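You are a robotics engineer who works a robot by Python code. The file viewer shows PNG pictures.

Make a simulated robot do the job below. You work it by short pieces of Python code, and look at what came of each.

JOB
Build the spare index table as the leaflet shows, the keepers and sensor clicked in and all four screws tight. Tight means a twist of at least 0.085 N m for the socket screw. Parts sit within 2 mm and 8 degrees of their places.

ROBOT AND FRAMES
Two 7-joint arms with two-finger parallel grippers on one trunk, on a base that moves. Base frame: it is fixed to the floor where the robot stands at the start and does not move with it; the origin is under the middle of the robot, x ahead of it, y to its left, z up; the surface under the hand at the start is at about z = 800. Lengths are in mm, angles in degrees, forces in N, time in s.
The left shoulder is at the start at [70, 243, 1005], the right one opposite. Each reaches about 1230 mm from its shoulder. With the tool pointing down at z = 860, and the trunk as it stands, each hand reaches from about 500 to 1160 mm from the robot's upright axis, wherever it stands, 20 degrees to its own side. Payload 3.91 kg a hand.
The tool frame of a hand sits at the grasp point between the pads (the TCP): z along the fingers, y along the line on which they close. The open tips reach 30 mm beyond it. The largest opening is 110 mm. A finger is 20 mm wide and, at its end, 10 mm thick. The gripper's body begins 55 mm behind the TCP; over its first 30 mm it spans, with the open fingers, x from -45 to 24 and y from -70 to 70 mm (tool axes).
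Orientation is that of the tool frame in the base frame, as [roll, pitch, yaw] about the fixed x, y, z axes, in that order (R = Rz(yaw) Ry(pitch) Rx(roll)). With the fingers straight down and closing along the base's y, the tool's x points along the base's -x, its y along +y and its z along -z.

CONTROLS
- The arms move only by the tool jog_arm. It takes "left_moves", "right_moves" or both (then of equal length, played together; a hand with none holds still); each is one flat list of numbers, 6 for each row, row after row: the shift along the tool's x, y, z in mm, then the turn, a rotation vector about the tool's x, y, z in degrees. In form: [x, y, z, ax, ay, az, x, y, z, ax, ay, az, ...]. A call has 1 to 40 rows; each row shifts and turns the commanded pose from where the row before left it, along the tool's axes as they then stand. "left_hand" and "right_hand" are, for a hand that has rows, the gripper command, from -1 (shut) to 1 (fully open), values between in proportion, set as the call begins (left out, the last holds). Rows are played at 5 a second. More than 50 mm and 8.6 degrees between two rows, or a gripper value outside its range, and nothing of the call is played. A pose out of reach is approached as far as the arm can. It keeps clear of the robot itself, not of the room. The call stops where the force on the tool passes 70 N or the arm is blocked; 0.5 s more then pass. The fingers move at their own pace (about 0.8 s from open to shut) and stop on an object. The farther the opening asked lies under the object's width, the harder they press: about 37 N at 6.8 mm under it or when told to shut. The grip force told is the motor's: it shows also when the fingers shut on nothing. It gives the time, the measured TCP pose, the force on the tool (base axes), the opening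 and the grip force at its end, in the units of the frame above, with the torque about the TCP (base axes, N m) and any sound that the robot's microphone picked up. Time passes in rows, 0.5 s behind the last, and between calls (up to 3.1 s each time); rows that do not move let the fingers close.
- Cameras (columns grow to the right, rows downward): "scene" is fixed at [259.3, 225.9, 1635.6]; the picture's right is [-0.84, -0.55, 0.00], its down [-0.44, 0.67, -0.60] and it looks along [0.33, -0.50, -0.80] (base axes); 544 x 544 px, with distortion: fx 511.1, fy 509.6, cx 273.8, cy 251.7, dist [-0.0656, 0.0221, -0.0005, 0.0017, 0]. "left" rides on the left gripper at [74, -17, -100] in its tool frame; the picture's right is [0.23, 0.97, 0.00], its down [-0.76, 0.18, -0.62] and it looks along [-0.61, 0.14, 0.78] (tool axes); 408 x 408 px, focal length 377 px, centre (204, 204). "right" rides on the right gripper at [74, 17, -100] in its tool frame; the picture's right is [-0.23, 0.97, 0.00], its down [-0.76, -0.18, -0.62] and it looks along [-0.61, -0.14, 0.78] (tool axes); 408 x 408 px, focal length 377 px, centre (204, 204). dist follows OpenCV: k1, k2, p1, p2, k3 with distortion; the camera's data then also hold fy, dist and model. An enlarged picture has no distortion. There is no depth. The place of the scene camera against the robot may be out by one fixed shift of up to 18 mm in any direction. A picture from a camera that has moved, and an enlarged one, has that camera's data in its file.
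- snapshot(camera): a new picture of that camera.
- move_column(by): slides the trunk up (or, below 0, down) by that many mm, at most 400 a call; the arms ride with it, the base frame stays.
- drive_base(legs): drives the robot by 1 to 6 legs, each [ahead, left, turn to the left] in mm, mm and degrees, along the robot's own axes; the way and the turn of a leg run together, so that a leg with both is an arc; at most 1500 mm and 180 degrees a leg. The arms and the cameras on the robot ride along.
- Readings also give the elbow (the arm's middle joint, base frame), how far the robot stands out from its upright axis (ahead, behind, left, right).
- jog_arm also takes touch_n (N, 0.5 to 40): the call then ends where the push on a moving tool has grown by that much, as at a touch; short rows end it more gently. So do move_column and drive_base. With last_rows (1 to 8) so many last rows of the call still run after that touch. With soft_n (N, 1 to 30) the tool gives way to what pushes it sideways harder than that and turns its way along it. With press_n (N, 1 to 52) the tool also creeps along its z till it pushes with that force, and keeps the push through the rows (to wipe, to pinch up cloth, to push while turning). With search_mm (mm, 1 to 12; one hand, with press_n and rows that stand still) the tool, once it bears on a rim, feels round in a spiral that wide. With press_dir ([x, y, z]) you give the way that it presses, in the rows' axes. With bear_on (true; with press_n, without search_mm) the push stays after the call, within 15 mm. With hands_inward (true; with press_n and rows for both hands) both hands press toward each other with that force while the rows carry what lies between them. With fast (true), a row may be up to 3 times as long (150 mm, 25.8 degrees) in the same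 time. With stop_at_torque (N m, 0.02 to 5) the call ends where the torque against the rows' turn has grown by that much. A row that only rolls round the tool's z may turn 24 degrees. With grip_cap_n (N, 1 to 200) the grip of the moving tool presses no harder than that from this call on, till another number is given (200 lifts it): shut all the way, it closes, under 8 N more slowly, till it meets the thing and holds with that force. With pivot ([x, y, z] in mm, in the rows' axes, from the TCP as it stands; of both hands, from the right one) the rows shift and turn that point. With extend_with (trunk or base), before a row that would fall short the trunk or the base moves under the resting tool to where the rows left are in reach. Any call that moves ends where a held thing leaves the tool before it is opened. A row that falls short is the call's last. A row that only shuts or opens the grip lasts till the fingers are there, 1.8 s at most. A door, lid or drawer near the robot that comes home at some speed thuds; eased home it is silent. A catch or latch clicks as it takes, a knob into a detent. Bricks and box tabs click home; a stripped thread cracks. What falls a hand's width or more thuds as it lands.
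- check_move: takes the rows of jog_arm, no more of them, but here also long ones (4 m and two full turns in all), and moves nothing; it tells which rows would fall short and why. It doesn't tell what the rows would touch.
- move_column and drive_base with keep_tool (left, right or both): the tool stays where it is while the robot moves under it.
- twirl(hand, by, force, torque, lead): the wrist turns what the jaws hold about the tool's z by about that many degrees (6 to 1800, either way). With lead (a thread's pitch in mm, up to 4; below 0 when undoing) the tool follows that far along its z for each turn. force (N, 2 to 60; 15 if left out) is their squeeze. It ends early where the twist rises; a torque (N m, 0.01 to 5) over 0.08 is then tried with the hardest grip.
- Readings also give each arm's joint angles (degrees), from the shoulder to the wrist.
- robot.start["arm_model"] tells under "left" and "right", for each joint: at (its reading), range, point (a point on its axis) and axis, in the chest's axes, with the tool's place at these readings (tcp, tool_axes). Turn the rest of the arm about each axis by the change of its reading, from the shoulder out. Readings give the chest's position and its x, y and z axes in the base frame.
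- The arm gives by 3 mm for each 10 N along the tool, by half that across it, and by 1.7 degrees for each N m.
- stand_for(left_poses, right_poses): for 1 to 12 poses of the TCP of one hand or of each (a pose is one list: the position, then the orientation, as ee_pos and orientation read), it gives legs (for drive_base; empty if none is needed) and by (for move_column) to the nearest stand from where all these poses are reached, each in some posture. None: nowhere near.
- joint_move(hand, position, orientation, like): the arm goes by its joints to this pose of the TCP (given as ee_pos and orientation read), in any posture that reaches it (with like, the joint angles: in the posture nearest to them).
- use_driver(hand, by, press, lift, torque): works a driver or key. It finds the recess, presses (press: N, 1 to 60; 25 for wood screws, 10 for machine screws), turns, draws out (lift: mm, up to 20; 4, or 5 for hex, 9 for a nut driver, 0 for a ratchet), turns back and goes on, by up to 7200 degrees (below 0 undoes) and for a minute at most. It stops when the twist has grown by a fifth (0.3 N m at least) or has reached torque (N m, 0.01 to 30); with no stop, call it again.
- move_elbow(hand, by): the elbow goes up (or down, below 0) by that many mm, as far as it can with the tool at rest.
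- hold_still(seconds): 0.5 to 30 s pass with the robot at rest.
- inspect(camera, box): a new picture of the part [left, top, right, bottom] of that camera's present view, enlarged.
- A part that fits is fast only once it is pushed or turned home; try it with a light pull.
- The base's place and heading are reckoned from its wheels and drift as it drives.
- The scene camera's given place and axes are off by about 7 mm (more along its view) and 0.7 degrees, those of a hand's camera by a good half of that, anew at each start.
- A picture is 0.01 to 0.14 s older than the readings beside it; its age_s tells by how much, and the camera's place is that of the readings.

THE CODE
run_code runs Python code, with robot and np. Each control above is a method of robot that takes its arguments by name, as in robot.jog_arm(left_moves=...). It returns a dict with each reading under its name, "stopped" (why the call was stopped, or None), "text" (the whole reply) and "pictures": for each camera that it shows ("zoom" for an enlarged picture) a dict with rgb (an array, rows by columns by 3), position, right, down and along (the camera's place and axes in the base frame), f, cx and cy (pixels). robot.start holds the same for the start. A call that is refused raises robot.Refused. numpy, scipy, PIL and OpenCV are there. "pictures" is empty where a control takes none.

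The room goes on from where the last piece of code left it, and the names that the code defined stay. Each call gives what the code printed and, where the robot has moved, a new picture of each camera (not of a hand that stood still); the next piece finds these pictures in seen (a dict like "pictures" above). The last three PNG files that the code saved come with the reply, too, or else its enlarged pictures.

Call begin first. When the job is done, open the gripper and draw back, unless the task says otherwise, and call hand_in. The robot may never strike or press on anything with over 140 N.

Request:
begin()

```text
The code runs in /workdir/runs/start0.
time_s: 0.0
left_ee_pos: [631.4, 117.2, 1141.7]
left_orientation: [179.9, -0.1, -179.9]
left_contact_force: [0.9, -0.3, -0.3]
left_ft_torque: [-0.01, 0.01, 0.01]
left_finger_gap: 110.0
left_grasp_force: 0.1
left_joint angles: [101.8, 38.3, -65.8, 110.5, -68.9, 115.2, -101.0]
left_elbow: [501.1, 550.1, 1110.4]
right_ee_pos: [534.6, -457.4, 1055.3]
right_orientation: [179.9, 0.0, -179.9]
right_contact_force: [0.0, 0.5, 0.2]
right_ft_torque: [-0.04, -0.02, -0.02]
right_finger_gap: 110.1
right_grasp_force: 0.1
right_joint angles: [-1.1, 113.8, 18.0, 123.4, -61.4, 89.6, -142.6]
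right_elbow: [110.2, -734.2, 1229.3]
trunk travel left (down, up): [-450.0, 490.0]
robot x, y, heading: [0.0, -2.7, 0.2]
stands out: [684.0, 270.0, 640.0, 834.0]
chest position: [7.1, -2.2, 1004.5]
chest axes: [[1.0, 0.0, -0.0073], [0.0, 1.0, 0.002], [0.0073, -0.002, 1.0]]
at 0 s; pictures: scene, right, left
```

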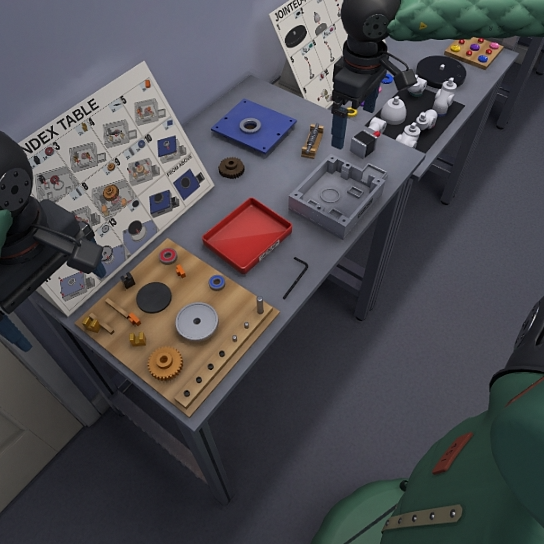

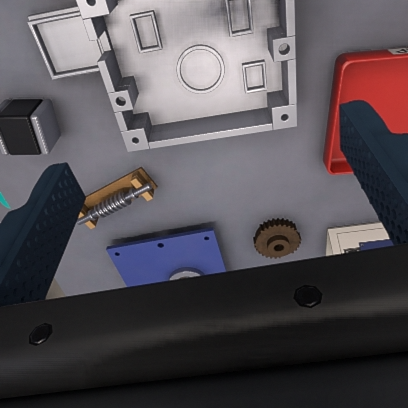

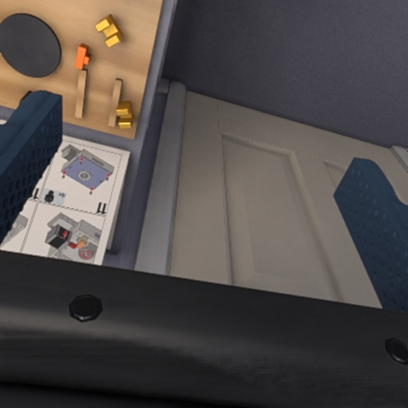

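```python
import time
print(robot.start.keys())
print(robot.start['arm_model'])
from PIL import Image
def save(p,name):
    Image.fromarray(p['rgb'].astype(np.uint8)).save(name)
r=robot.inspect(camera='scene',box=[0,50,230,320]); 
z=r['pictures']['zoom']; print({k:v for k,v in z.items() if k!='rgb'}, z['rgb'].shape); save(z,'a.png')
r=robot.inspect(camera='scene',box=[70,230,290,420]); save(r['pictures']['zoom'],'b.png')
r=robot.inspect(camera='scene',box=[190,80,410,300]); save(r['pictures']['zoom'],'c.png')
```

```text
dict_keys(['stopped', 'text', 'time_s', 'left_ee_pos', 'left_orientation', 'left_contact_force', 'left_ft_torque', 'left_finger_gap', 'left_grasp_force', 'left_joint angles', 'left_elbow', 'right_ee_pos', 'right_orientation', 'right_contact_force', 'right_ft_torque', 'right_finger_gap', 'right_grasp_force', 'right_joint angles', 'right_elbow', 'trunk travel left (down, up)', 'robot x, y, heading', 'stands out', 'chest position', 'chest axes', 'pictures', 'arm_model'])
{'left': {'at': [101.8, 38.26, -65.84, 110.52, -68.88, 115.16, -100.98], 'range': [[-66.0, 170.0], [-23.0, 147.0], [-147.0, 147.0], [2.0, 144.0], [-164.0, 164.0], [-115.0, 115.0], [-172.0, 172.0]], 'point': [[62.7, 157.9, 0.9], [62.7, 244.6, 0.7], [187.2, 345.1, 27.4], [495.0, 553.1, 109.2], [554.4, 423.6, 190.4], [611.1, 122.5, 336.5], [611.9, 122.3, 281.5]], 'axis': [[0.0, -1.0, 0.002], [-0.2116, 0.002, 0.9773], [-0.7674, -0.6196, -0.1649], [0.4408, -0.3231, -0.8375], [-0.1671, 0.8871, -0.4302], [0.9815, 0.191, 0.0127], [-0.0135, 0.003, 0.9999]], 'slides': [False, False, False, False, False, False, False], 'tcp': [613.7, 121.9, 146.5], 'tool_axes': [[-0.9999, -0.0005, -0.0135], [-0.0005, 1.0, -0.003], [0.0135, -0.003, -0.9999]]}, 'right': {'at': [-1.12, 113.77, 18.0, 123.44, -61.42, 89.63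, -142.59], 'range': [[-66.0, 170.0], [-23.0, 147.0], [-147.0, 147.0], [2.0, 144.0], [-164.0, 164.0], [-115.0, 115.0], [-172.0, 172.0]], 'point': [[62.7, -153.8, 1.5], [62.7, -240.4, 1.7], [63.4, -388.8, 67.4], [100.7, -730.3, 230.7], [247.2, -658.9, 249.2], [516.7, -452.5, 250.2], [517.4, -452.6, 195.3]], 'axis': [[0.0, -1.0, 0.002], [-0.9999, 0.0, 0.0122], [0.0049, -0.9144, 0.4048], [-0.2983, 0.3851, 0.8733], [0.7938, 0.6082, 0.003], [-0.6081, 0.7938, -0.0099], [0.0135, -0.0021, -0.9999]], 'slides': [False, False, False, False, False, False, False], 'tcp': [519.2, -452.9, 60.3], 'tool_axes': [[-0.9999, -0.0009, -0.0135], [-0.0009, 1.0, -0.0021], [0.0135, -0.0021, -0.9999]]}}
{'position': array([ 259.3,  225.9, 1635.6]), 'right': array([-0.8375, -0.5465,  0.    ]), 'down': array([-0.4382,  0.6716, -0.5974]), 'along': array([ 0.3264, -0.5003, -0.802 ]), 'f': 1000.5, 'cx': 590.9, 'cy': 406.8, 'age_s': 0.122} (544, 544, 3)
at 0 s; pictures: a.png, b.png, c.png
```

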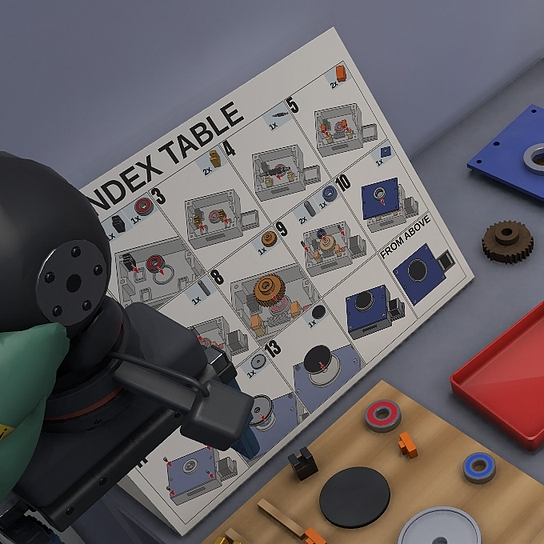

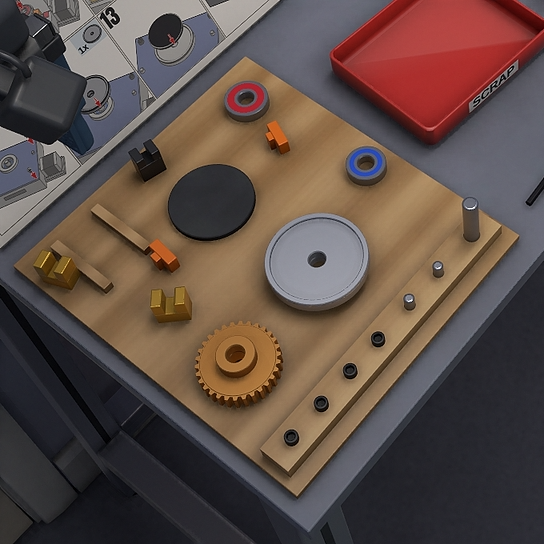

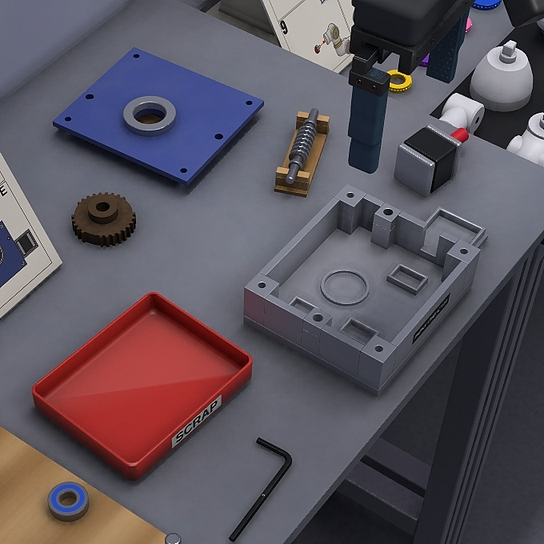

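```python
src = r'''
import numpy as np, cv2
from PIL import Image, ImageDraw
from scipy.spatial.transform import Rotation as Rot
np.set_printoptions(precision=2, suppress=True, linewidth=150)
S={}   # last readings
def upd(r):
    for k,v in r.items():
        if k not in('pictures','text'): S[k]=v
    return r
def RofO(o): return Rot.from_euler('xyz',o,degrees=True).as_matrix()
def OofR(R): return Rot.from_matrix(R).as_euler('xyz',degrees=True)
def pose(h): return np.array(S[h+'_ee_pos'],float), RofO(S[h+'_orientation'])
def Rz(a): return Rot.from_euler('z',a,degrees=True).as_matrix()
def Rx(a): return Rot.from_euler('x',a,degrees=True).as_matrix()
def Ry(a): return Rot.from_euler('y',a,degrees=True).as_matrix()
R0=np.diag([-1.,1,-1])
def Rdown(yaw=0): return Rz(yaw)@R0
def save(p,name,scale=1):
    a=p['rgb'] if isinstance(p,dict) else p
    im=Image.fromarray(a.astype(np.uint8))
    if scale!=1: im=im.resize((int(im.width*scale),int(im.height*scale)),Image.BICUBIC)
    im.save(name)
def ray(p,u,v):
    f=p['f']; fy=p.get('fy',f)
    x=(u-p['cx'])/f; y=(v-p['cy'])/fy
    if 'dist' in p and p['dist'] is not None:
        K=np.array([[f,0,p['cx']],[0,fy,p['cy']],[0,0,1.]])
        x,y=cv2.undistortPoints(np.array([[[u,v]]],float),K,np.array(p['dist'],float))[0,0]
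    d=np.array(p['right'])*x+np.array(p['down'])*y+np.array(p['along'])
    return np.array(p['position'],float), d/np.linalg.norm(d)
def onz(p,u,v,z):
    o,d=ray(p,u,v); return o+d*(z-o[2])/d[2]
def proj(p,X):
    X=np.atleast_2d(np.array(X,float))-np.array(p['position'])
    c=np.stack([X@np.array(p['right']),X@np.array(p['down']),X@np.array(p['along'])],1)
    f=p['f']; fy=p.get('fy',f)
    if 'dist' in p and p['dist'] is not None:
        K=np.array([[f,0,p['cx']],[0,fy,p['cy']],[0,0,1.]])
        return cv2.projectPoints(c,np.zeros(3),np.zeros(3),K,np.array(p['dist'],float))[0][:,0]
    return np.stack([c[:,0]/c[:,2]*f+p['cx'],c[:,1]/c[:,2]*fy+p['cy']],1)
def tri(obs):
    A=np.zeros((3,3));b=np.zeros(3);L=[]
    for p,u,v in obs:
        o,d=ray(p,u,v);M=np.eye(3)-np.outer(d,d);A+=M;b+=M@o;L.append((o,M))
    X=np.linalg.solve(A,b)
    return X,[round(float(np.linalg.norm(M@(X-o))),2) for o,M in L]
'''
open('lib.py','w').write(src); exec(src)
upd(robot.start)
sc=robot.start['pictures']['scene']
print({k:v for k,v in sc.items() if k!='rgb'})
for n,(u,v) in dict(board1=(167,238),board2=(77,322),board3=(190,417),board4=(280,310),housing=(338,205),lid=(254,127),worm=(313,141),motor=(364,143),oldgear=(231,168),scrap=(247,235),key=(297,280),leafR=(214,185),leafL=(70,317),tcorner=(425,150),tc2=(193,430)).items():
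    print(n,onz(sc,u,v,800))
print(robot.start['text'])
```

```text
{'position': array([ 259.3,  225.9, 1635.6]), 'right': array([-0.84, -0.55,  0.  ]), 'down': array([-0.44,  0.67, -0.6 ]), 'along': array([ 0.33, -0.5 , -0.8 ]), 'f': 511.1, 'cx': 273.8, 'cy': 251.7, 'fy': 509.6, 'dist': array([-0.07,  0.02, -0.  ,  0.  ,  0.  ]), 'model': 'radial', 'age_s': 0.122}
board1 [ 805.71 -203.39  800.  ]
board2 [817.81  43.49 800.  ]
board3 [528.74  66.94 800.  ]
board4 [ 514.73 -186.91  800.  ]
housing [ 551.53 -479.3   800.  ]
lid [ 854.42 -595.26  800.  ]
worm [ 703.94 -630.52  800.  ]
motor [ 596.4  -692.54  800.  ]
oldgear [ 816.1  -444.98  800.  ]
scrap [ 670.15 -301.3   800.  ]
key [ 523.47 -262.14  800.  ]
leafR [ 816.03 -379.49  800.  ]
leafL [836.87  43.3  800.  ]
tcorner [ 461.63 -751.7   800.  ]
tc2 [511.2   81.26 800.  ]
time_s: 0.0
left_ee_pos: [631.4, 117.2, 1141.7]
left_orientation: [179.9, -0.1, -179.9]
left_contact_force: [0.9, -0.3, -0.3]
left_ft_torque: [-0.01, 0.01, 0.01]
left_finger_gap: 110.0
left_grasp_force: 0.1
left_joint angles: [101.8, 38.3, -65.8, 110.5, -68.9, 115.2, -101.0]
left_elbow: [501.1, 550.1, 1110.4]
right_ee_pos: [534.6, -457.4, 1055.3]
right_orientation: [179.9, 0.0, -179.9]
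right_contact_force: [0.0, 0.5, 0.2]
right_ft_torque: [-0.04, -0.02, -0.02]
right_finger_gap: 110.1
right_grasp_force: 0.1
right_joint angles: [-1.1, 113.8, 18.0, 123.4, -61.4, 89.6, -142.6]
right_elbow: [110.2, -734.2, 1229.3]
trunk travel left (down, up): [-450.0, 490.0]
robot x, y, heading: [0.0, -2.7, 0.2]
stands out: [684.0, 270.0, 640.0, 834.0]
chest position: [7.1, -2.2, 1004.5]
chest axes: [[1.0, 0.0, -0.0073], [0.0, 1.0, 0.002], [0.0073, -0.002, 1.0]]
at 0 s; pictures: none, as the robot has not moved
```

```python
src2 = r'''
def rows_to(p0,R0_,p1,R1,step=40.,astep=7.,n=None):
    p0=np.array(p0,float);p1=np.array(p1,float)
    rv=Rot.from_matrix(R0_.T@R1).as_rotvec(degrees=True)
    if n is None: n=int(max(1,np.ceil(np.linalg.norm(p1-p0)/step),np.ceil(np.linalg.norm(rv)/astep)))
    rows=[];R=R0_.copy();dR=Rot.from_rotvec(rv/n,degrees=True).as_matrix()
    for i in range(n):
        rows.append(list(R.T@((p1-p0)/n))+list(rv/n)); R=R@dR
    return rows
def flat(rows): return [float(x) for r in rows for x in r]
def brief(r,h=None):
    out=[]
    for hh in ([h] if h else ['left','right']):
        out.append(f"{hh}: p={np.array(r[hh+'_ee_pos'])} o={np.array(r[hh+'_orientation'])} F={np.array(r[hh+'_contact_force'])} T={np.array(r[hh+'_ft_torque'])} gap={r[hh+'_finger_gap']} g={r[hh+'_grasp_force']}")
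    known=('stopped','text','time_s','pictures','trunk travel left (down, up)','robot x, y, heading','stands out','chest position','chest axes')
    extra={k:v for k,v in r.items() if k not in known and not k.startswith('left_') and not k.startswith('right_')}
    print(' | '.join(out),'t=',r.get('time_s'),'STOP:' if r['stopped'] else '',r['stopped'] or '',extra if extra else '')
def jog(h,rows,grip=None,quiet=False,**kw):
    a={h+'_moves':flat(rows)}
    if grip is not None: a[h+'_hand']=float(grip)
    r=upd(robot.jog_arm(**a,**kw))
    if not quiet: brief(r,h)
    return r
def goto(h,p,R=None,step=40.,astep=7.,grip=None,quiet=False,**kw):
    p0,Rc=pose(h)
    if R is None: R=Rc
    rows=rows_to(p0,Rc,p,R,step,astep)
    while len(rows)>40:
        r=jog(h,rows[:40],grip,quiet,**kw); rows=rows[40:]
        if r['stopped']: return r
    return jog(h,rows,grip,quiet,**kw)
def check(h,p,R=None):
    p0,Rc=pose(h)
    if R is None: R=Rc
    r=robot.check_move(**{h+'_moves':flat(rows_to(p0,Rc,p,R)[:40])}); print(r['text']); return r
def zoom(cam,box,name=None):
    z=robot.inspect(camera=cam,box=[int(b) for b in box])['pictures']['zoom']
    if name: save(z,name)
    return z
def snap(cam,name=None):
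    z=robot.snapshot(camera=cam)['pictures'][cam]
    if name: save(z,name)
    return z
'''
open('lib.py','a').write(src2); exec(src2)
Rl=Ry(-28)@Rdown(-10)
print(Rl)
check('left',[620,-170,1130],Rl)
```

```text
[[-0.87  0.15  0.47]
 [ 0.17  0.98  0.  ]
 [-0.46  0.08 -0.88]]
every row is in reach
at 0 s; pictures: scene
```

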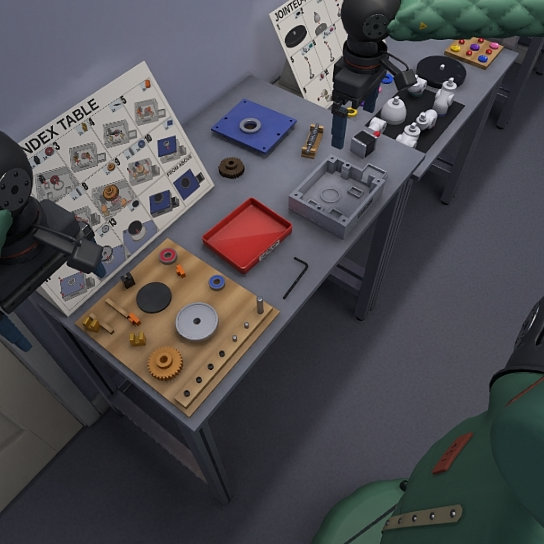

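```python
r=goto('left',[600,-130,1100],Rl)
print(r['text'])
```

```text
left: p=[ 598.  -129.1 1101.4] o=[174.8  27.6 168.6] F=[-0.4 -1.   0.2] T=[ 0.    0.06 -0.01] gap=110.0 g=0.0 t= 2.6   {"left joints allow a turn about the tool's z of": [70.0, -260.0]}
time_s: 2.6
left_ee_pos: [598.0, -129.1, 1101.4]
left_orientation: [174.8, 27.6, 168.6]
left_contact_force: [-0.4, -1.0, 0.2]
left_ft_torque: [0.0, 0.06, -0.01]
left_finger_gap: 110.0
left_grasp_force: 0.0
left_joint angles: [117.0, 18.0, -85.0, 114.7, -89.4, 94.4, -93.3]
left_elbow: [536.6, 373.8, 1245.2]
right_ee_pos: [534.4, -457.4, 1055.4]
right_orientation: [179.8, 0.0, 180.0]
right_contact_force: [-0.2, 0.1, -0.3]
right_ft_torque: [0.01, 0.03, 0.01]
right_finger_gap: 110.1
right_grasp_force: 0.1
right_joint angles: [-1.3, 114.0, 18.2, 123.5, -61.3, 89.5, -142.5]
right_elbow: [108.7, -734.6, 1236.3]
left joints allow a turn about the tool's z of: [70.0, -260.0]
trunk travel left (down, up): [-450.0, 490.0]
robot x, y, heading: [0.0, -2.7, 0.2]
stands out: [632.0, 270.0, 441.0, 835.0]
chest position: [6.6, -3.3, 1004.0]
chest axes: [[1.0, -0.0001, -0.0071], [0.0001, 1.0, 0.0036], [0.0071, -0.0036, 1.0]]
at 3 s; pictures: scene, left
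```

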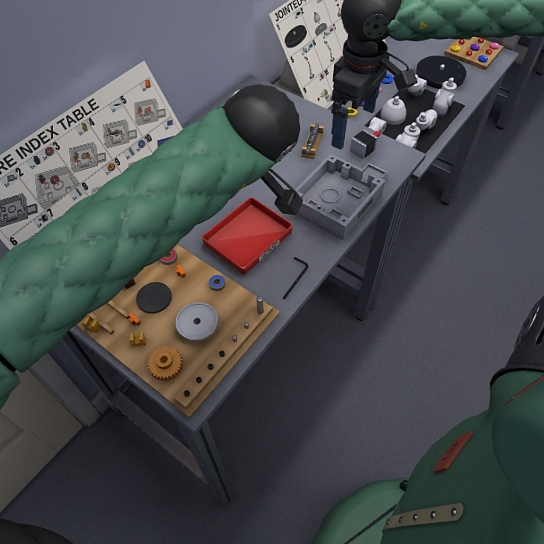

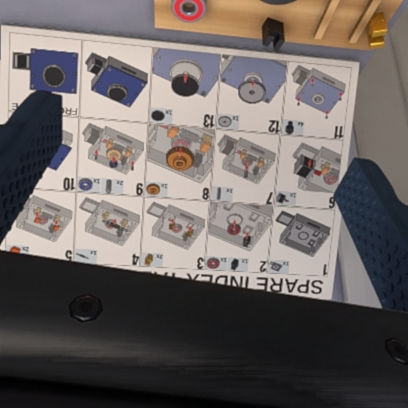

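```python
def panel(cx,cy,w=84,cam='left'):
    z=zoom(cam,[cx-w/2,cy-w/2,cx+w/2,cy+w/2])
    a=z['rgb'][::-1,::-1]
    return cv2.resize(a.astype(np.uint8),(700,700),interpolation=cv2.INTER_CUBIC)
save(np.hstack([panel(302,241),panel(238,236)]),'a.png')
save(np.hstack([panel(174,233),panel(108,230)]),'b.png')
save(np.hstack([panel(44,226),panel(310,175)]),'c.png')
```

```text
at 3 s; pictures: a.png, b.png, c.png
```

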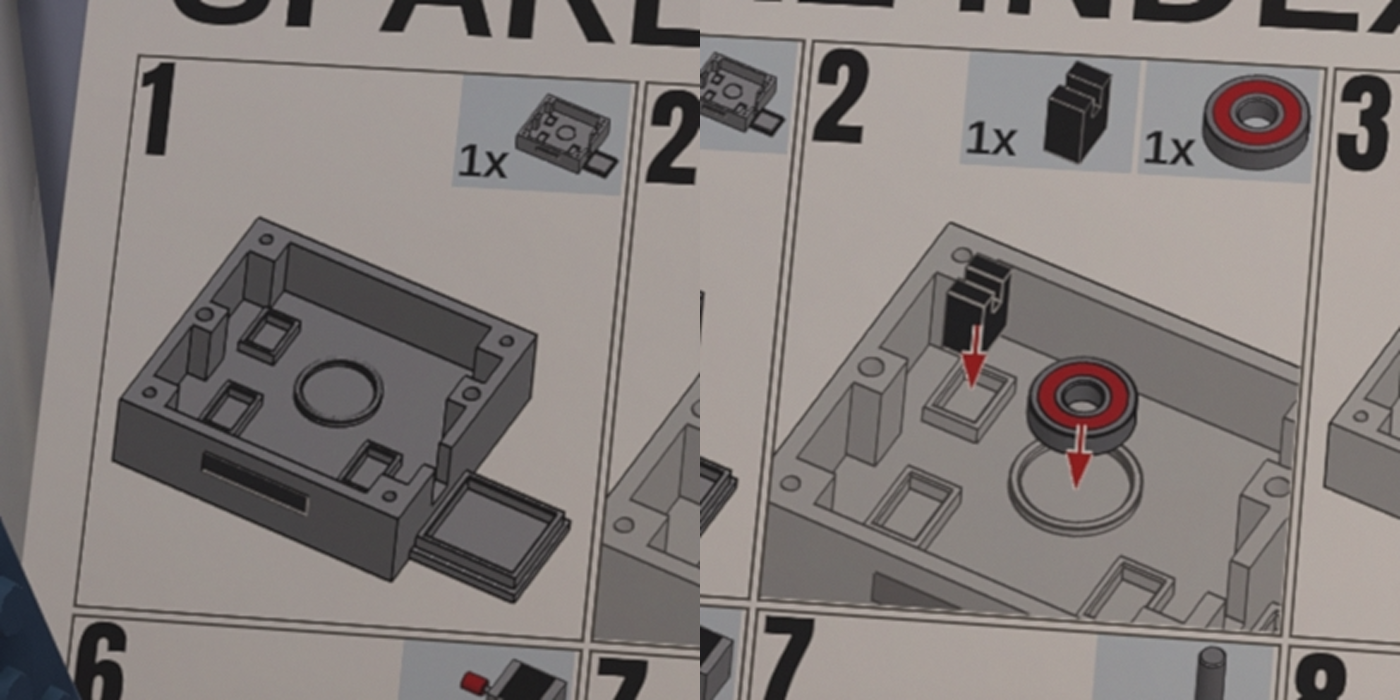

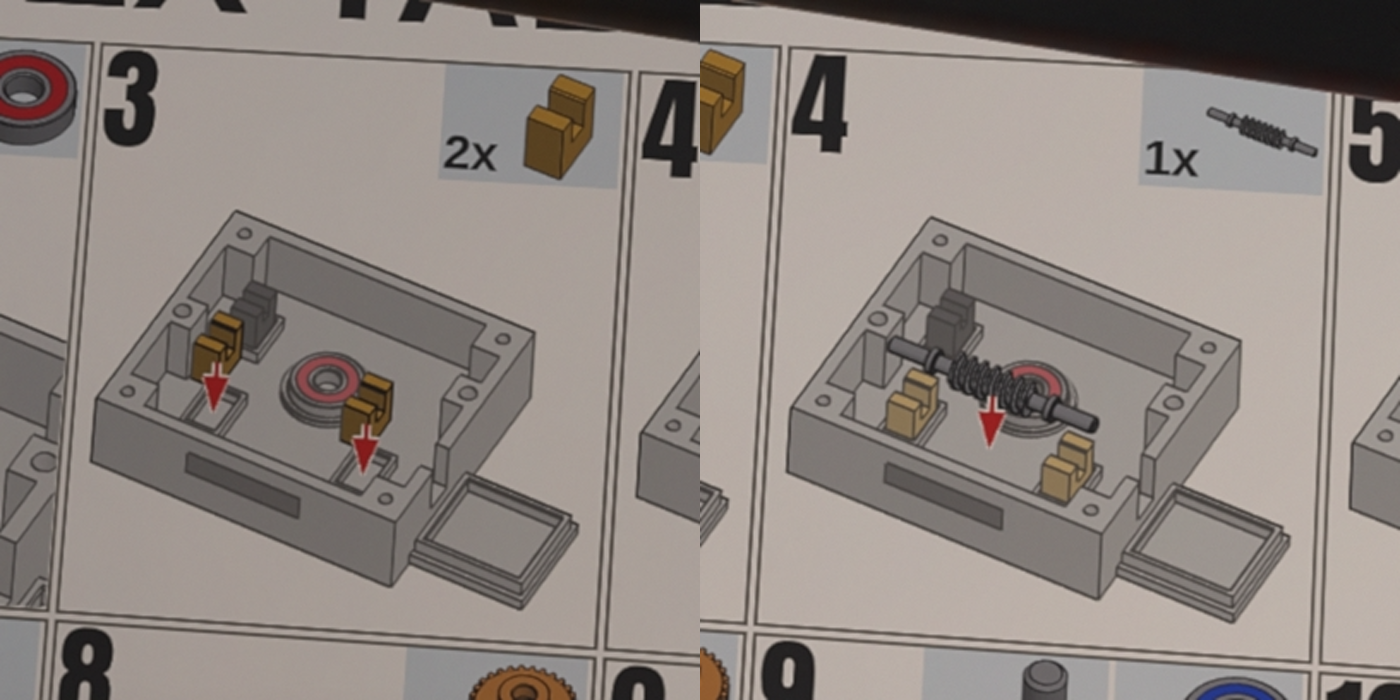

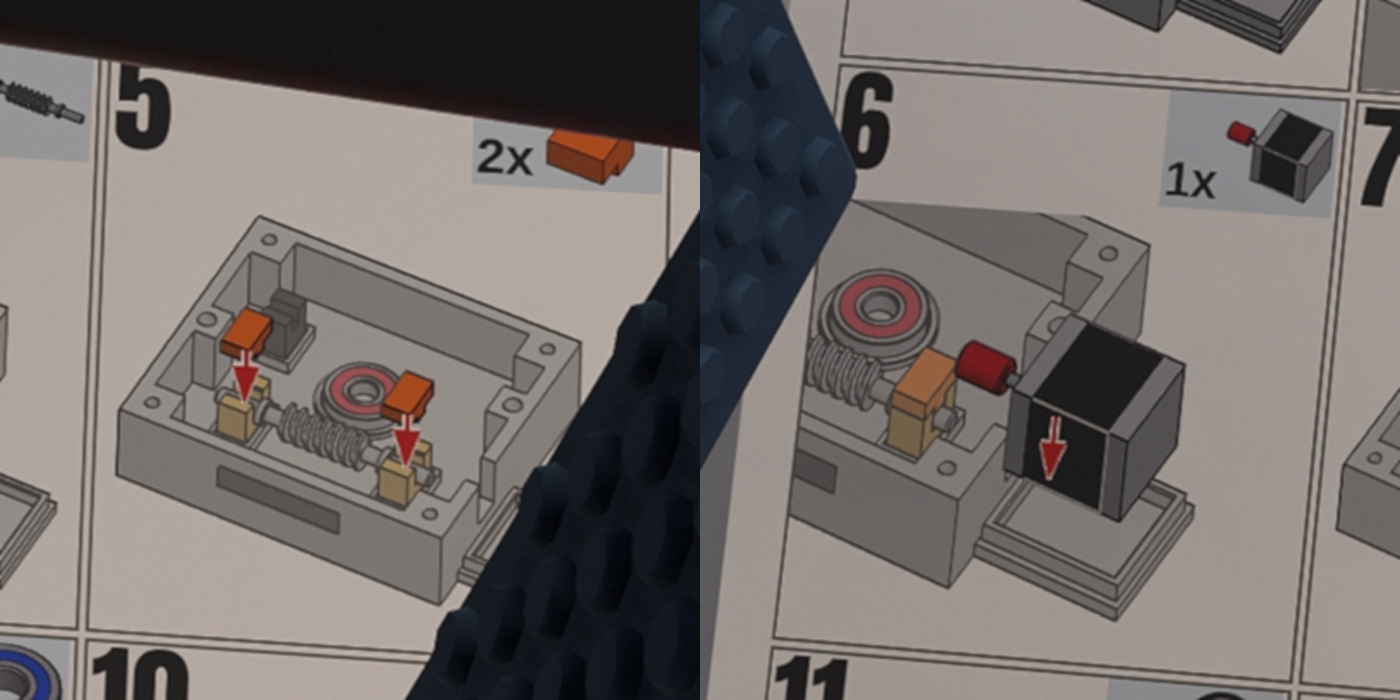

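```python
save(np.hstack([panel(246,166),panel(180,161)]),'a.png')
save(np.hstack([panel(112,156),panel(318,98,90)]),'b.png')
save(np.hstack([panel(252,94,90),panel(185,88,90)]),'c.png')
```

```text
at 3 s; pictures: a.png, b.png, c.png
```

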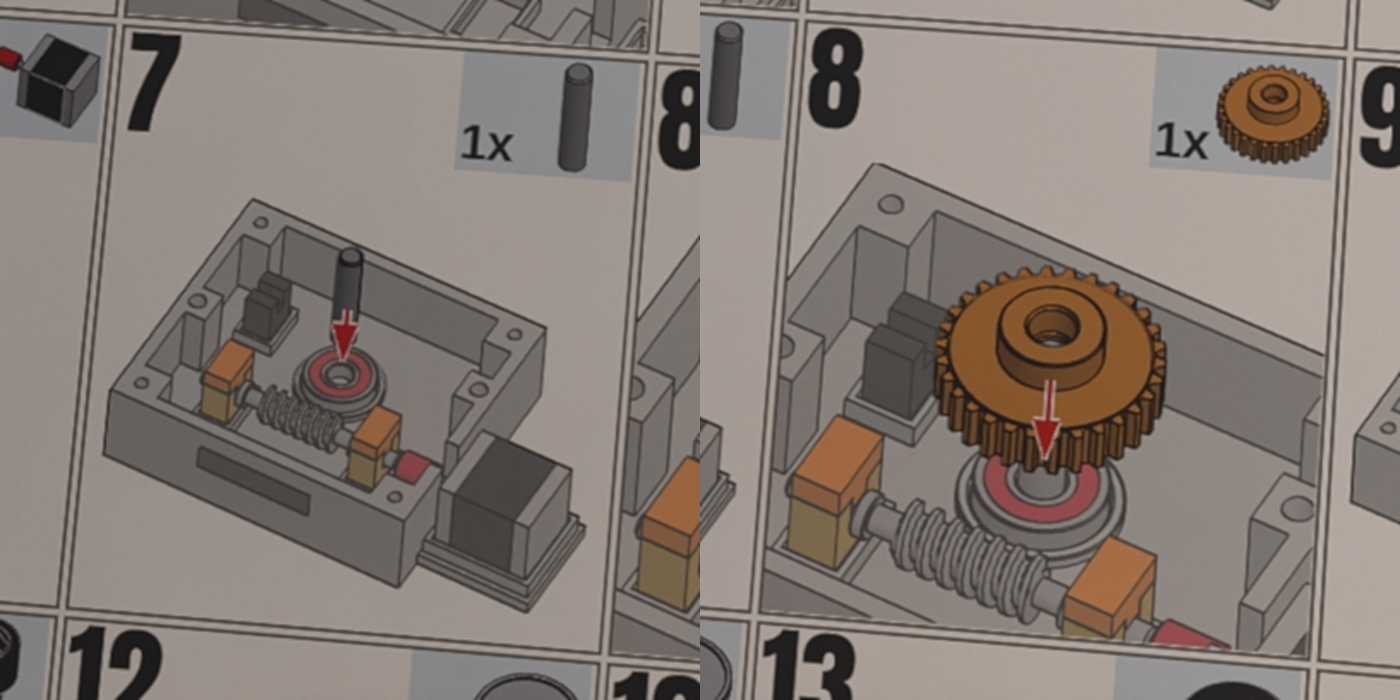

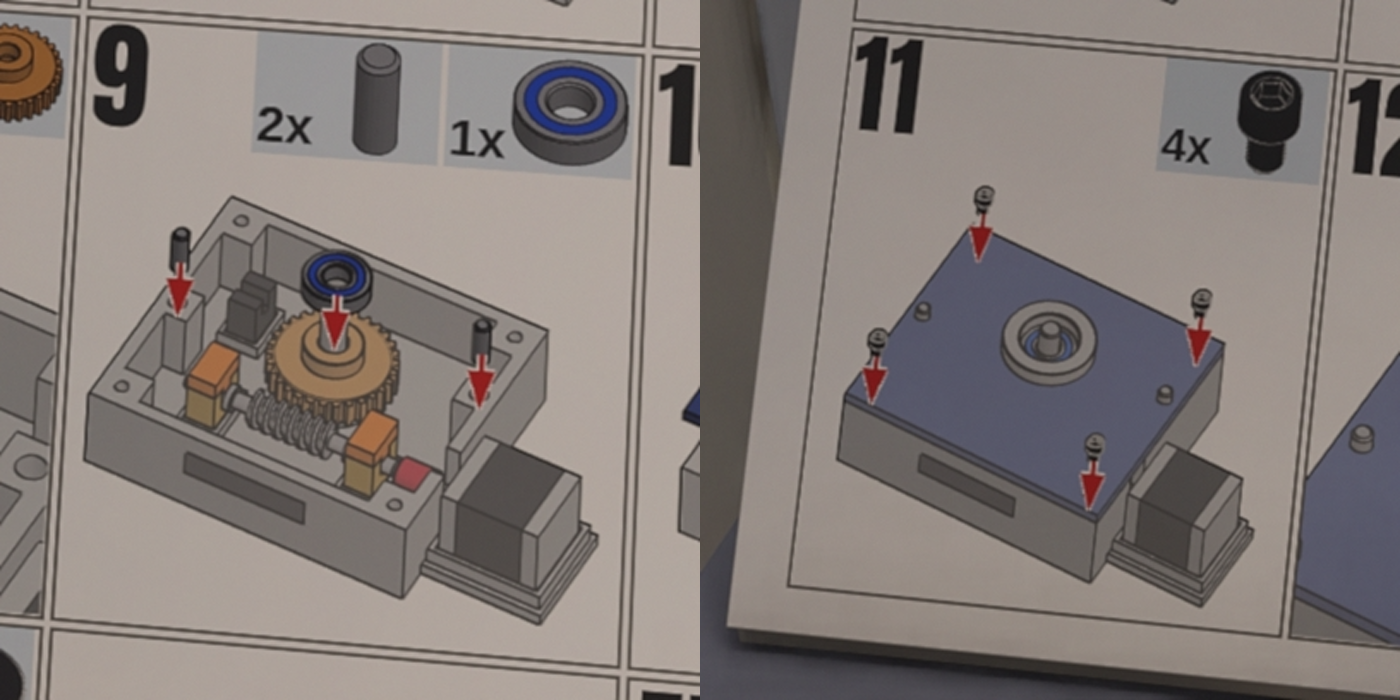

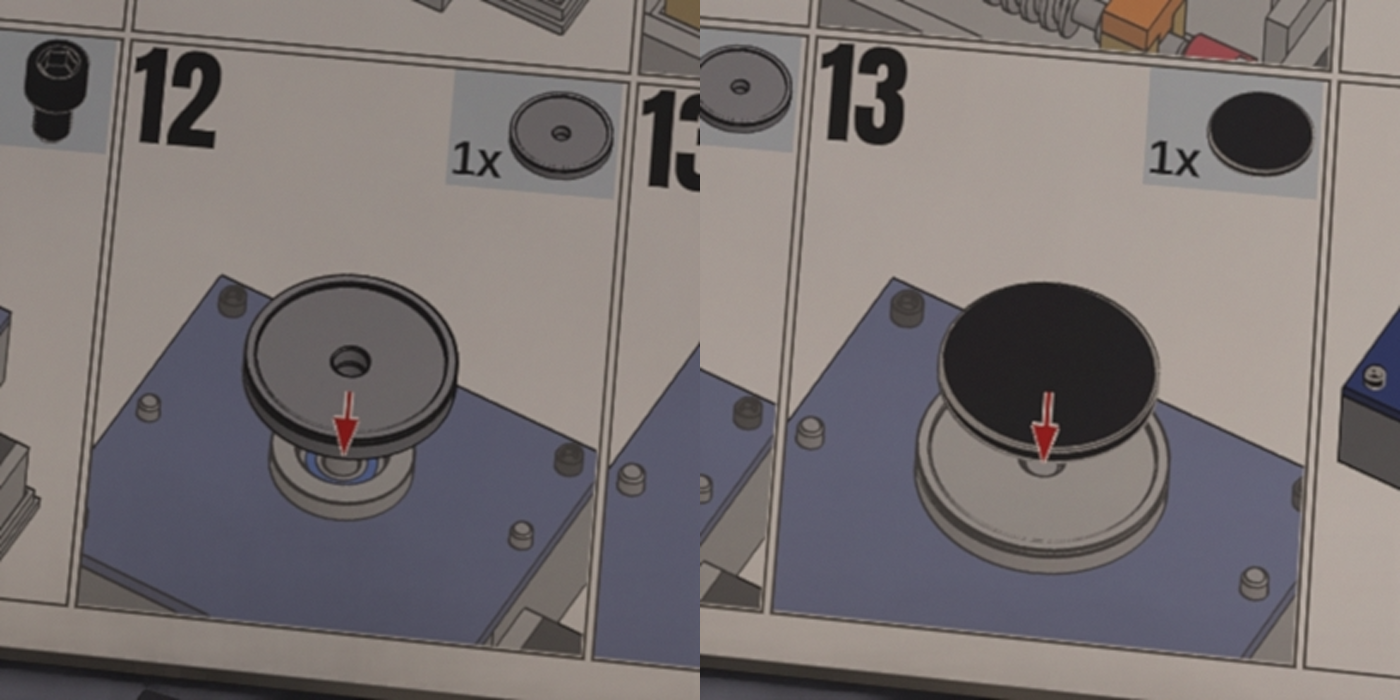

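```python
r=goto('left',[620,-250,1100],Rl)
save(np.hstack([panel(204,88,100),panel(140,84,100)]),'a.png')
save(np.hstack([panel(140,160,100),panel(135,230,100)]),'b.png')
```

```text
left: p=[ 619.  -250.  1098.4] o=[174.8  27.6 168.7] F=[0.  0.8 0. ] T=[-0.03 -0.03 -0.03] gap=110.0 g=0.0 t= 4.0   {"left joints allow a turn about the tool's z of": [70.0, -270.0]}
at 4 s; pictures: scene, left, a.png, b.png
```

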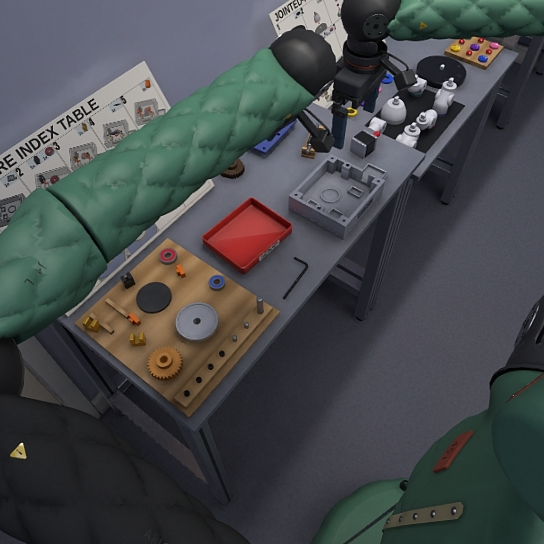

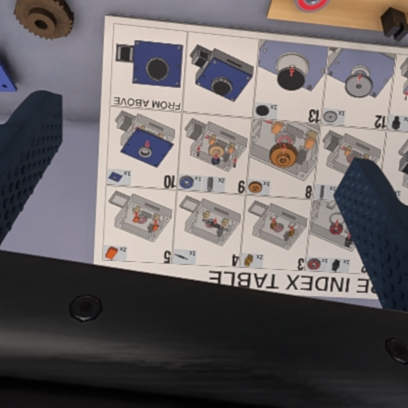

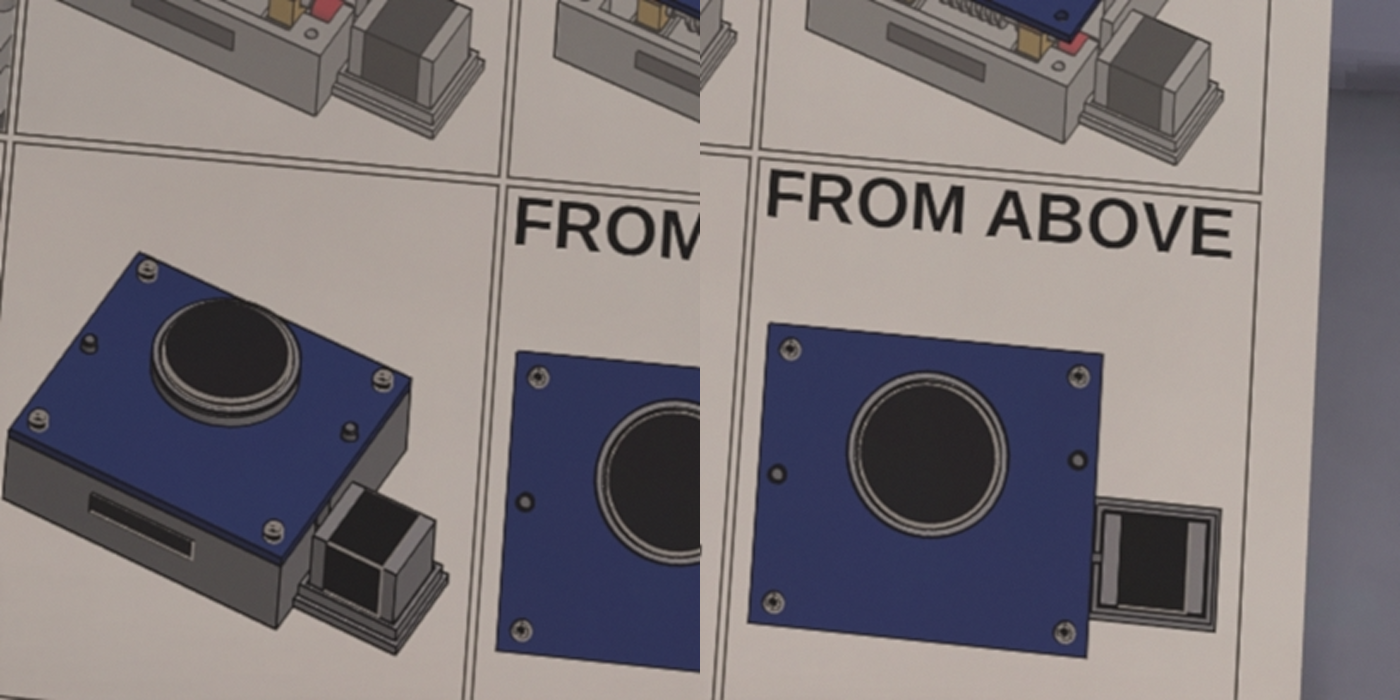

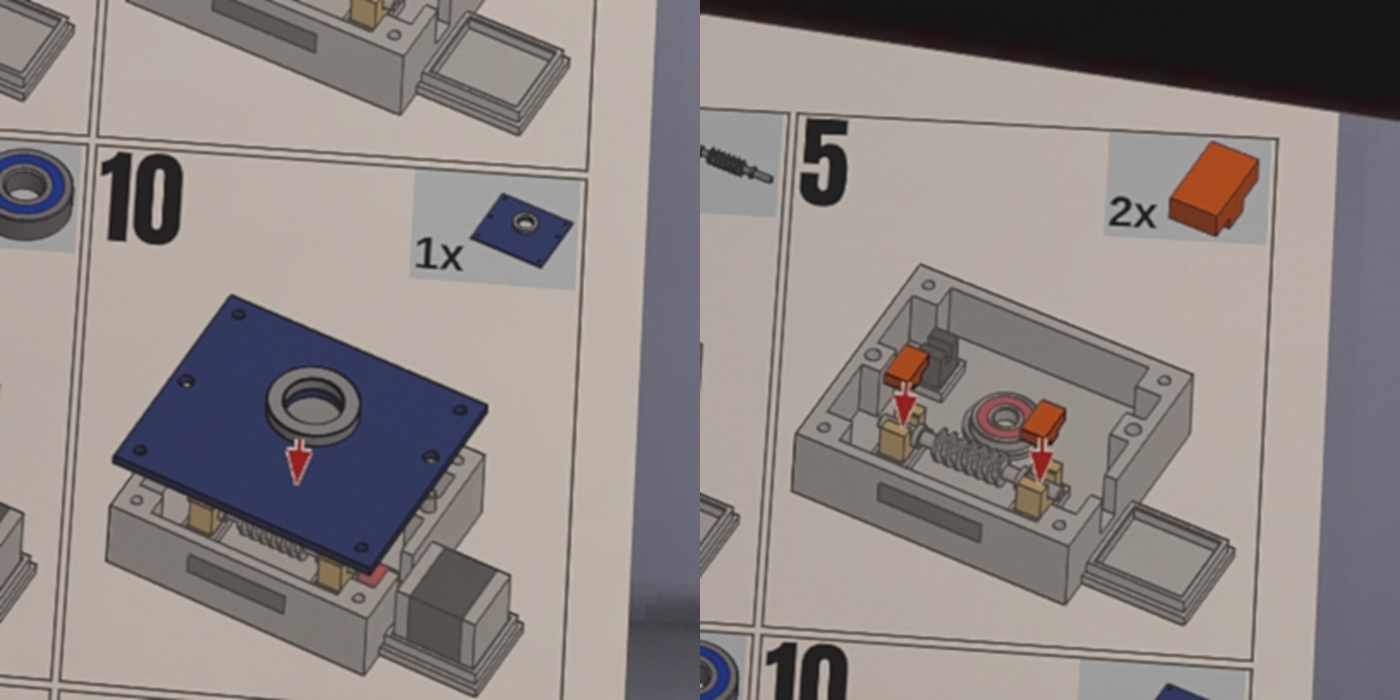

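```python
r=goto('left',[620,160,1140],Rdown(0))
r=goto('right',[520,-480,990],Rdown(0))
print(r['text'])
p=r['pictures']['right']; print({k:v for k,v in p.items() if k!='rgb'})
z=zoom('right',[60,0,340,280],'a.png')
```

```text
left: p=[ 619.3  160.2 1141.4] o=[ 179.8    0.1 -180. ] F=[0.4 0.1 0. ] T=[0.02 0.   0.02] gap=110.0 g=0.0 t= 6.7   {"left joints allow a turn about the tool's z of": [60.0, -310.0]}
right: p=[ 517.5 -480.4  990.6] o=[ 179.8    0.1 -179.9] F=[-1.3  0.1  0. ] T=[0.02 0.   0.  ] gap=110.1 g=0.1 t= 8.1   {"right joints allow a turn about the tool's z of": [340.0, -30.0]}
time_s: 8.1
left_ee_pos: [619.3, 158.3, 1142.4]
left_orientation: [179.7, 0.1, -180.0]
left_contact_force: [0.2, -0.4, 0.3]
left_ft_torque: [0.03, 0.04, 0.04]
left_finger_gap: 110.0
left_grasp_force: 0.0
left_joint angles: [116.5, 45.6, -83.8, 112.7, -62.9, 105.2, -108.3]
left_elbow: [431.0, 602.5, 1190.2]
right_ee_pos: [517.5, -480.4, 990.6]
right_orientation: [179.8, 0.1, -179.9]
right_contact_force: [-1.3, 0.1, 0.0]
right_ft_torque: [0.02, 0.0, 0.0]
right_finger_gap: 110.1
right_grasp_force: 0.1
right_joint angles: [3.5, 105.8, 10.6, 127.0, -69.0, 91.1, -141.8]
right_elbow: [96.0, -760.7, 1162.3]
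right joints allow a turn about the tool's z of: [340.0, -30.0]
trunk travel left (down, up): [-450.0, 490.0]
robot x, y, heading: [0.0, -2.7, 0.2]
stands out: [676.0, 270.0, 683.0, 859.0]
chest position: [6.8, -2.3, 1004.0]
chest axes: [[1.0, 0.0, -0.0067], [0.0001, 1.0, 0.002], [0.0067, -0.002, 1.0]]
Traceback (most recent call last):
  File "code8", line 4, in <module>
    p=r['pictures']['right']; print({k:v for k,v in p.items() if k!='rgb'})
      ~~~~~~~~~~~~~^^^^^^^^^
KeyError: 'right'
at 8 s; pictures: scene, right, left
```

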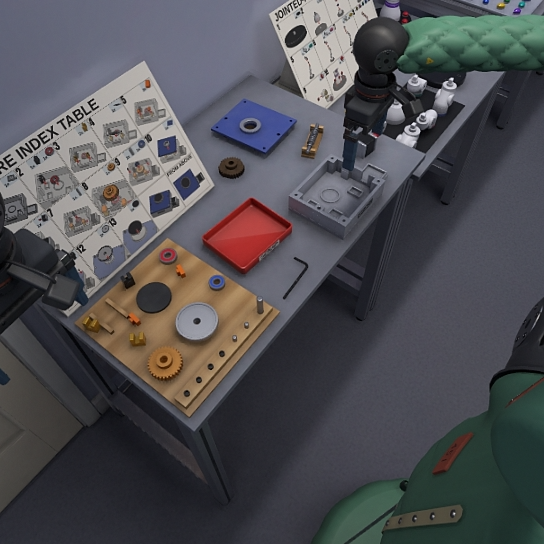

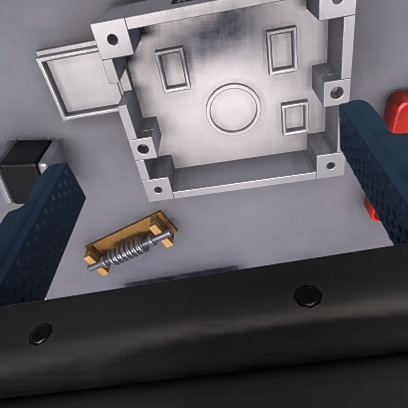

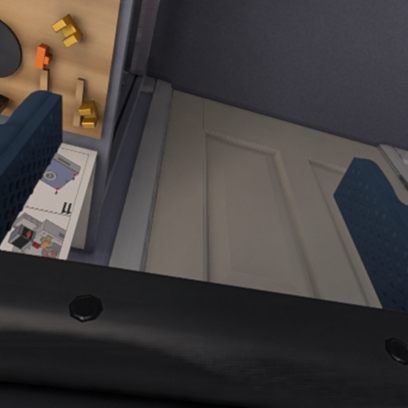

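```python
src3 = r'''
import pickle
def hires(cam,box=(0,0,408,300),k=3):
    """mosaic of enlarged pictures; returns picture dict in the nominal camera + measured tool pose"""
    l,t,r_,b=box; tile=int(408//k)
    W=int(round((r_-l)*k));H=int(round((b-t)*k))
    out=np.zeros((H,W,3),np.uint8)
    f=377.*k; cx=(204-l)*k; cy=(204-t)*k
    st=tile-2
    xs=list(range(l,max(l+1,r_-2),st)); ys=list(range(t,max(t+1,b-2),st))
    for y in ys:
        for x in xs:
            x0=max(0,min(x,408-tile)); y0=max(0,min(y,408-tile))
            rr=robot.inspect(camera=cam,box=[x0,y0,x0+tile,y0+tile]); z=rr['pictures']['zoom']
            s=f/z['f']
            M=np.array([[s,0,cx-s*z['cx']],[0,s,cy-s*z['cy']]])
            w=cv2.warpAffine(z['rgb'].astype(np.uint8),M,(W,H),flags=cv2.INTER_LINEAR,borderMode=cv2.BORDER_REPLICATE)
            m=cv2.warpAffine(np.ones(z['rgb'].shape[:2],np.uint8),M,(W,H),flags=cv2.INTER_NEAREST)>0
            out[m]=w[m]
    p=dict(rgb=out,position=np.array(z['position']),right=np.array(z['right']),down=np.array(z['down']),along=np.array(z['along']),f=f,cx=cx,cy=cy,cam=cam)
    p['tp'],p['tR']=pose(cam)
    return p
'''
open('lib.py','a').write(src3); exec(src3)
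t0=time.time()
rr=robot.inspect(camera='right',box=[0,0,136,136]); z=rr['pictures']['zoom']
np.set_printoptions(precision=4)
print({k:v for k,v in z.items() if k!='rgb'}, z['rgb'].shape, rr.keys(), time.time()-t0)
s=snap('right'); print({k:v for k,v in s.items() if k!='rgb'})
tp,tR=pose('right'); print(tR.T@(z['position']-tp), tR.T@np.array([z['right'],z['down'],z['along']]).T)
np.set_printoptions(precision=2)
p=hires('right'); save(p,'a.png'); print(time.time()-t0)
for tgt in ([560,40,860],[560,-170,860],[790,20,860],[850,-595,860],[600,-690,860]):
    r=robot.stand_for(right_poses=[tgt+[180,0,180]]); print(tgt,r['text'])
```

```text
{'position': array([ 444.6, -462. , 1092.2]), 'right': array([0.2248, 0.9744, 0.0034]), 'down': array([ 0.7629, -0.1781,  0.6215]), 'along': array([ 0.6061, -0.1371, -0.7834]), 'f': 1131.2, 'cx': 612.0, 'cy': 612.0, 'age_s': 0.127} (408, 408, 3) dict_keys(['stopped', 'text', '3.00 times; it has an f, cx and cy of its own', 'pictures']) 0.8712763786315918
{'position': array([ 444.6, -462. , 1092.2]), 'right': array([0.2248, 0.9744, 0.0034]), 'down': array([ 0.7629, -0.1781,  0.6215]), 'along': array([ 0.6061, -0.1371, -0.7834]), 'f': 377.1, 'cx': 204.0, 'cy': 204.0, 'age_s': 0.127}
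[  72.6903   18.8822 -101.6617] [[-0.2265 -0.7637 -0.6045]
 [ 0.974  -0.1773 -0.1409]
 [ 0.0004 -0.6208  0.784 ]]
8.183409452438354
[560, 40, 860] legs: []
by: 0.0
[560, -170, 860] legs: []
by: 0.0
[790, 20, 860] legs: []
by: 0.0
[850, -595, 860] legs: [[0.0, -75.0, 0.0]]
by: 0.0
[600, -690, 860] legs: []
by: 0.0
at 8 s; pictures: scene, a.png
```

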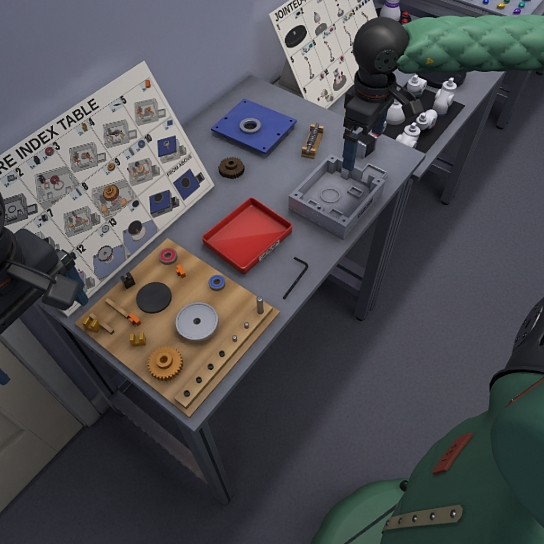

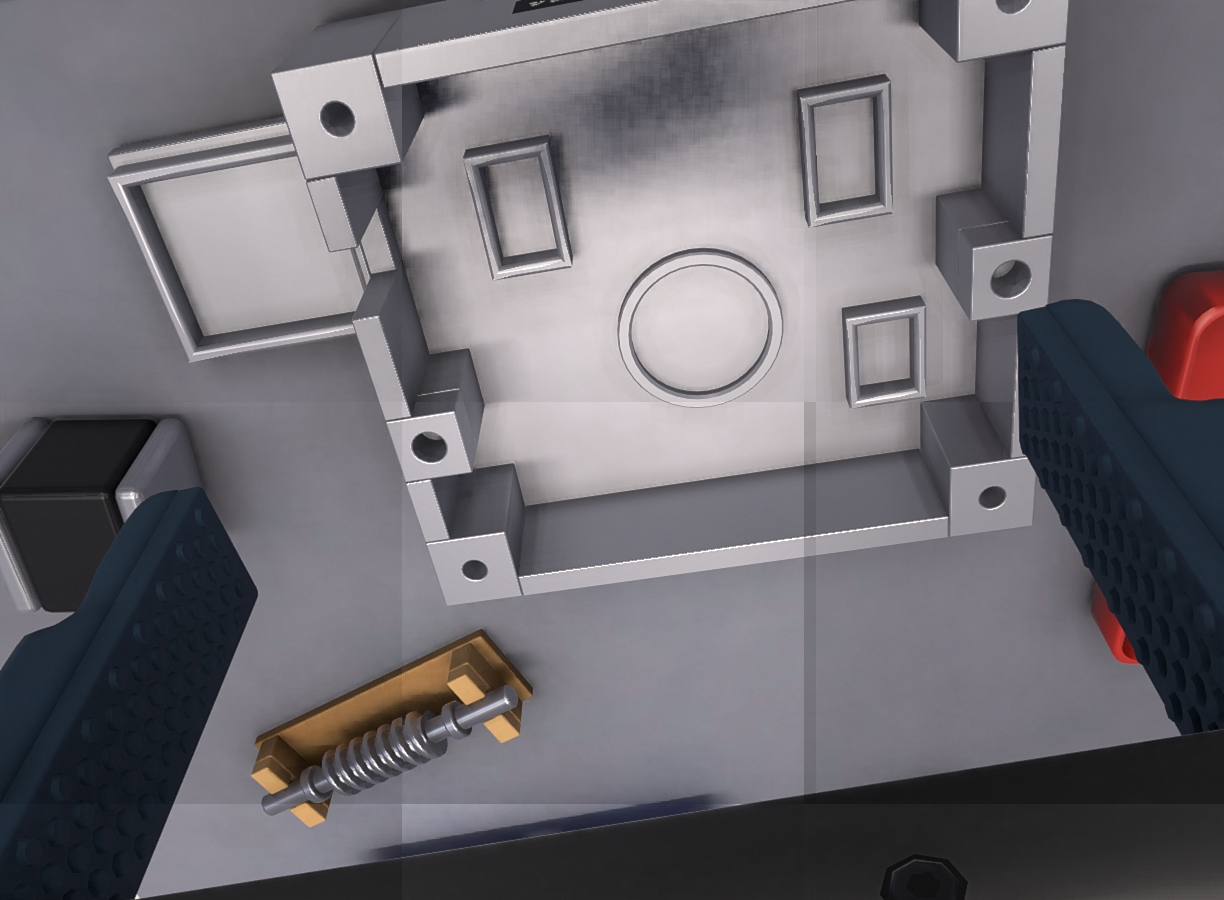

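```python
src4 = r'''
CAM={'right':(np.array([72.69,18.88,-101.66]),np.array([[-0.2265,-0.7637,-0.6045],[0.974,-0.1773,-0.1409],[0.0004,-0.6208,0.784]])),
     'left':(np.array([74.,-17,-100]),np.array([[0.2265,-0.7637,-0.6045],[0.974,0.1773,0.1409],[0.0004,-0.6208,0.784]]))}
def lookpos(h,target,R,D=250,uv=(204,130)):
    c,Rc=CAM[h]; d=Rc@np.array([(uv[0]-204)/377,(uv[1]-204)/377,1.]); d/=np.linalg.norm(d)
    return np.array(target,float)-R@(c+d*D)
def rest(t=0.5):
    return upd(robot.hold_still(seconds=t))
'''
open('lib.py','a').write(src4); exec(src4)
HC=[548,-490,835]
views=[]
def view(h,target,R,D=250,uv=(204,130),box=(0,0,408,270),k=3,verbose=True):
    p=lookpos(h,target,R,D,uv)
    r=goto(h,p,R,quiet=True)
    if r['stopped']: print(r['stopped'])
    r=rest(0.5)
    v=hires(h,box,k); v['J']=S[h+'_joint angles']
    if verbose: print(p,v['tp']-p,Rot.from_matrix(v['tR']@R.T).as_rotvec(degrees=True),'cam',v['tR'].T@(v['position']-v['tp']), v['tR'].T@v['along']*100,v['J'])
    return v
for yaw,D in ((0,270),(-45,270),(-90,270)):
    views.append(view('right',HC,Rdown(yaw),D,box=(2,0,404,268)))
save(np.vstack([v['rgb'] for v in views]),'a.png',0.5)
```

```text
[ 500.24 -480.77  973.35] [ 0.76 -0.23  0.75] [-0.5  0.3  0.1] cam [  73.19   17.65 -100.18] [-60.75 -14.12  78.16] [8.1, 102.3, 6.5, 129.6, -71.7, 93.6, -140.2]
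[ 520.76 -449.7   973.35] [1.14 1.6  0.45] [ 0.35 -0.07 -0.3 ] cam [  75.05   18.32 -102.14] [-60.61 -14.24  78.26] [-0.5, 113.0, 9.7, 129.2, -66.6, 81.9, -95.0]
[ 557.23 -442.24  973.35] [-0.93  0.64  0.15] [ 0.  -0.1  0.3] cam [ 76.11  17.57 -99.87] [-60.68 -14.33  78.19] [-5.6, 122.8, 8.7, 125.6, -61.9, 73.0, -54.7]
at 15 s; pictures: scene, right, a.png
```

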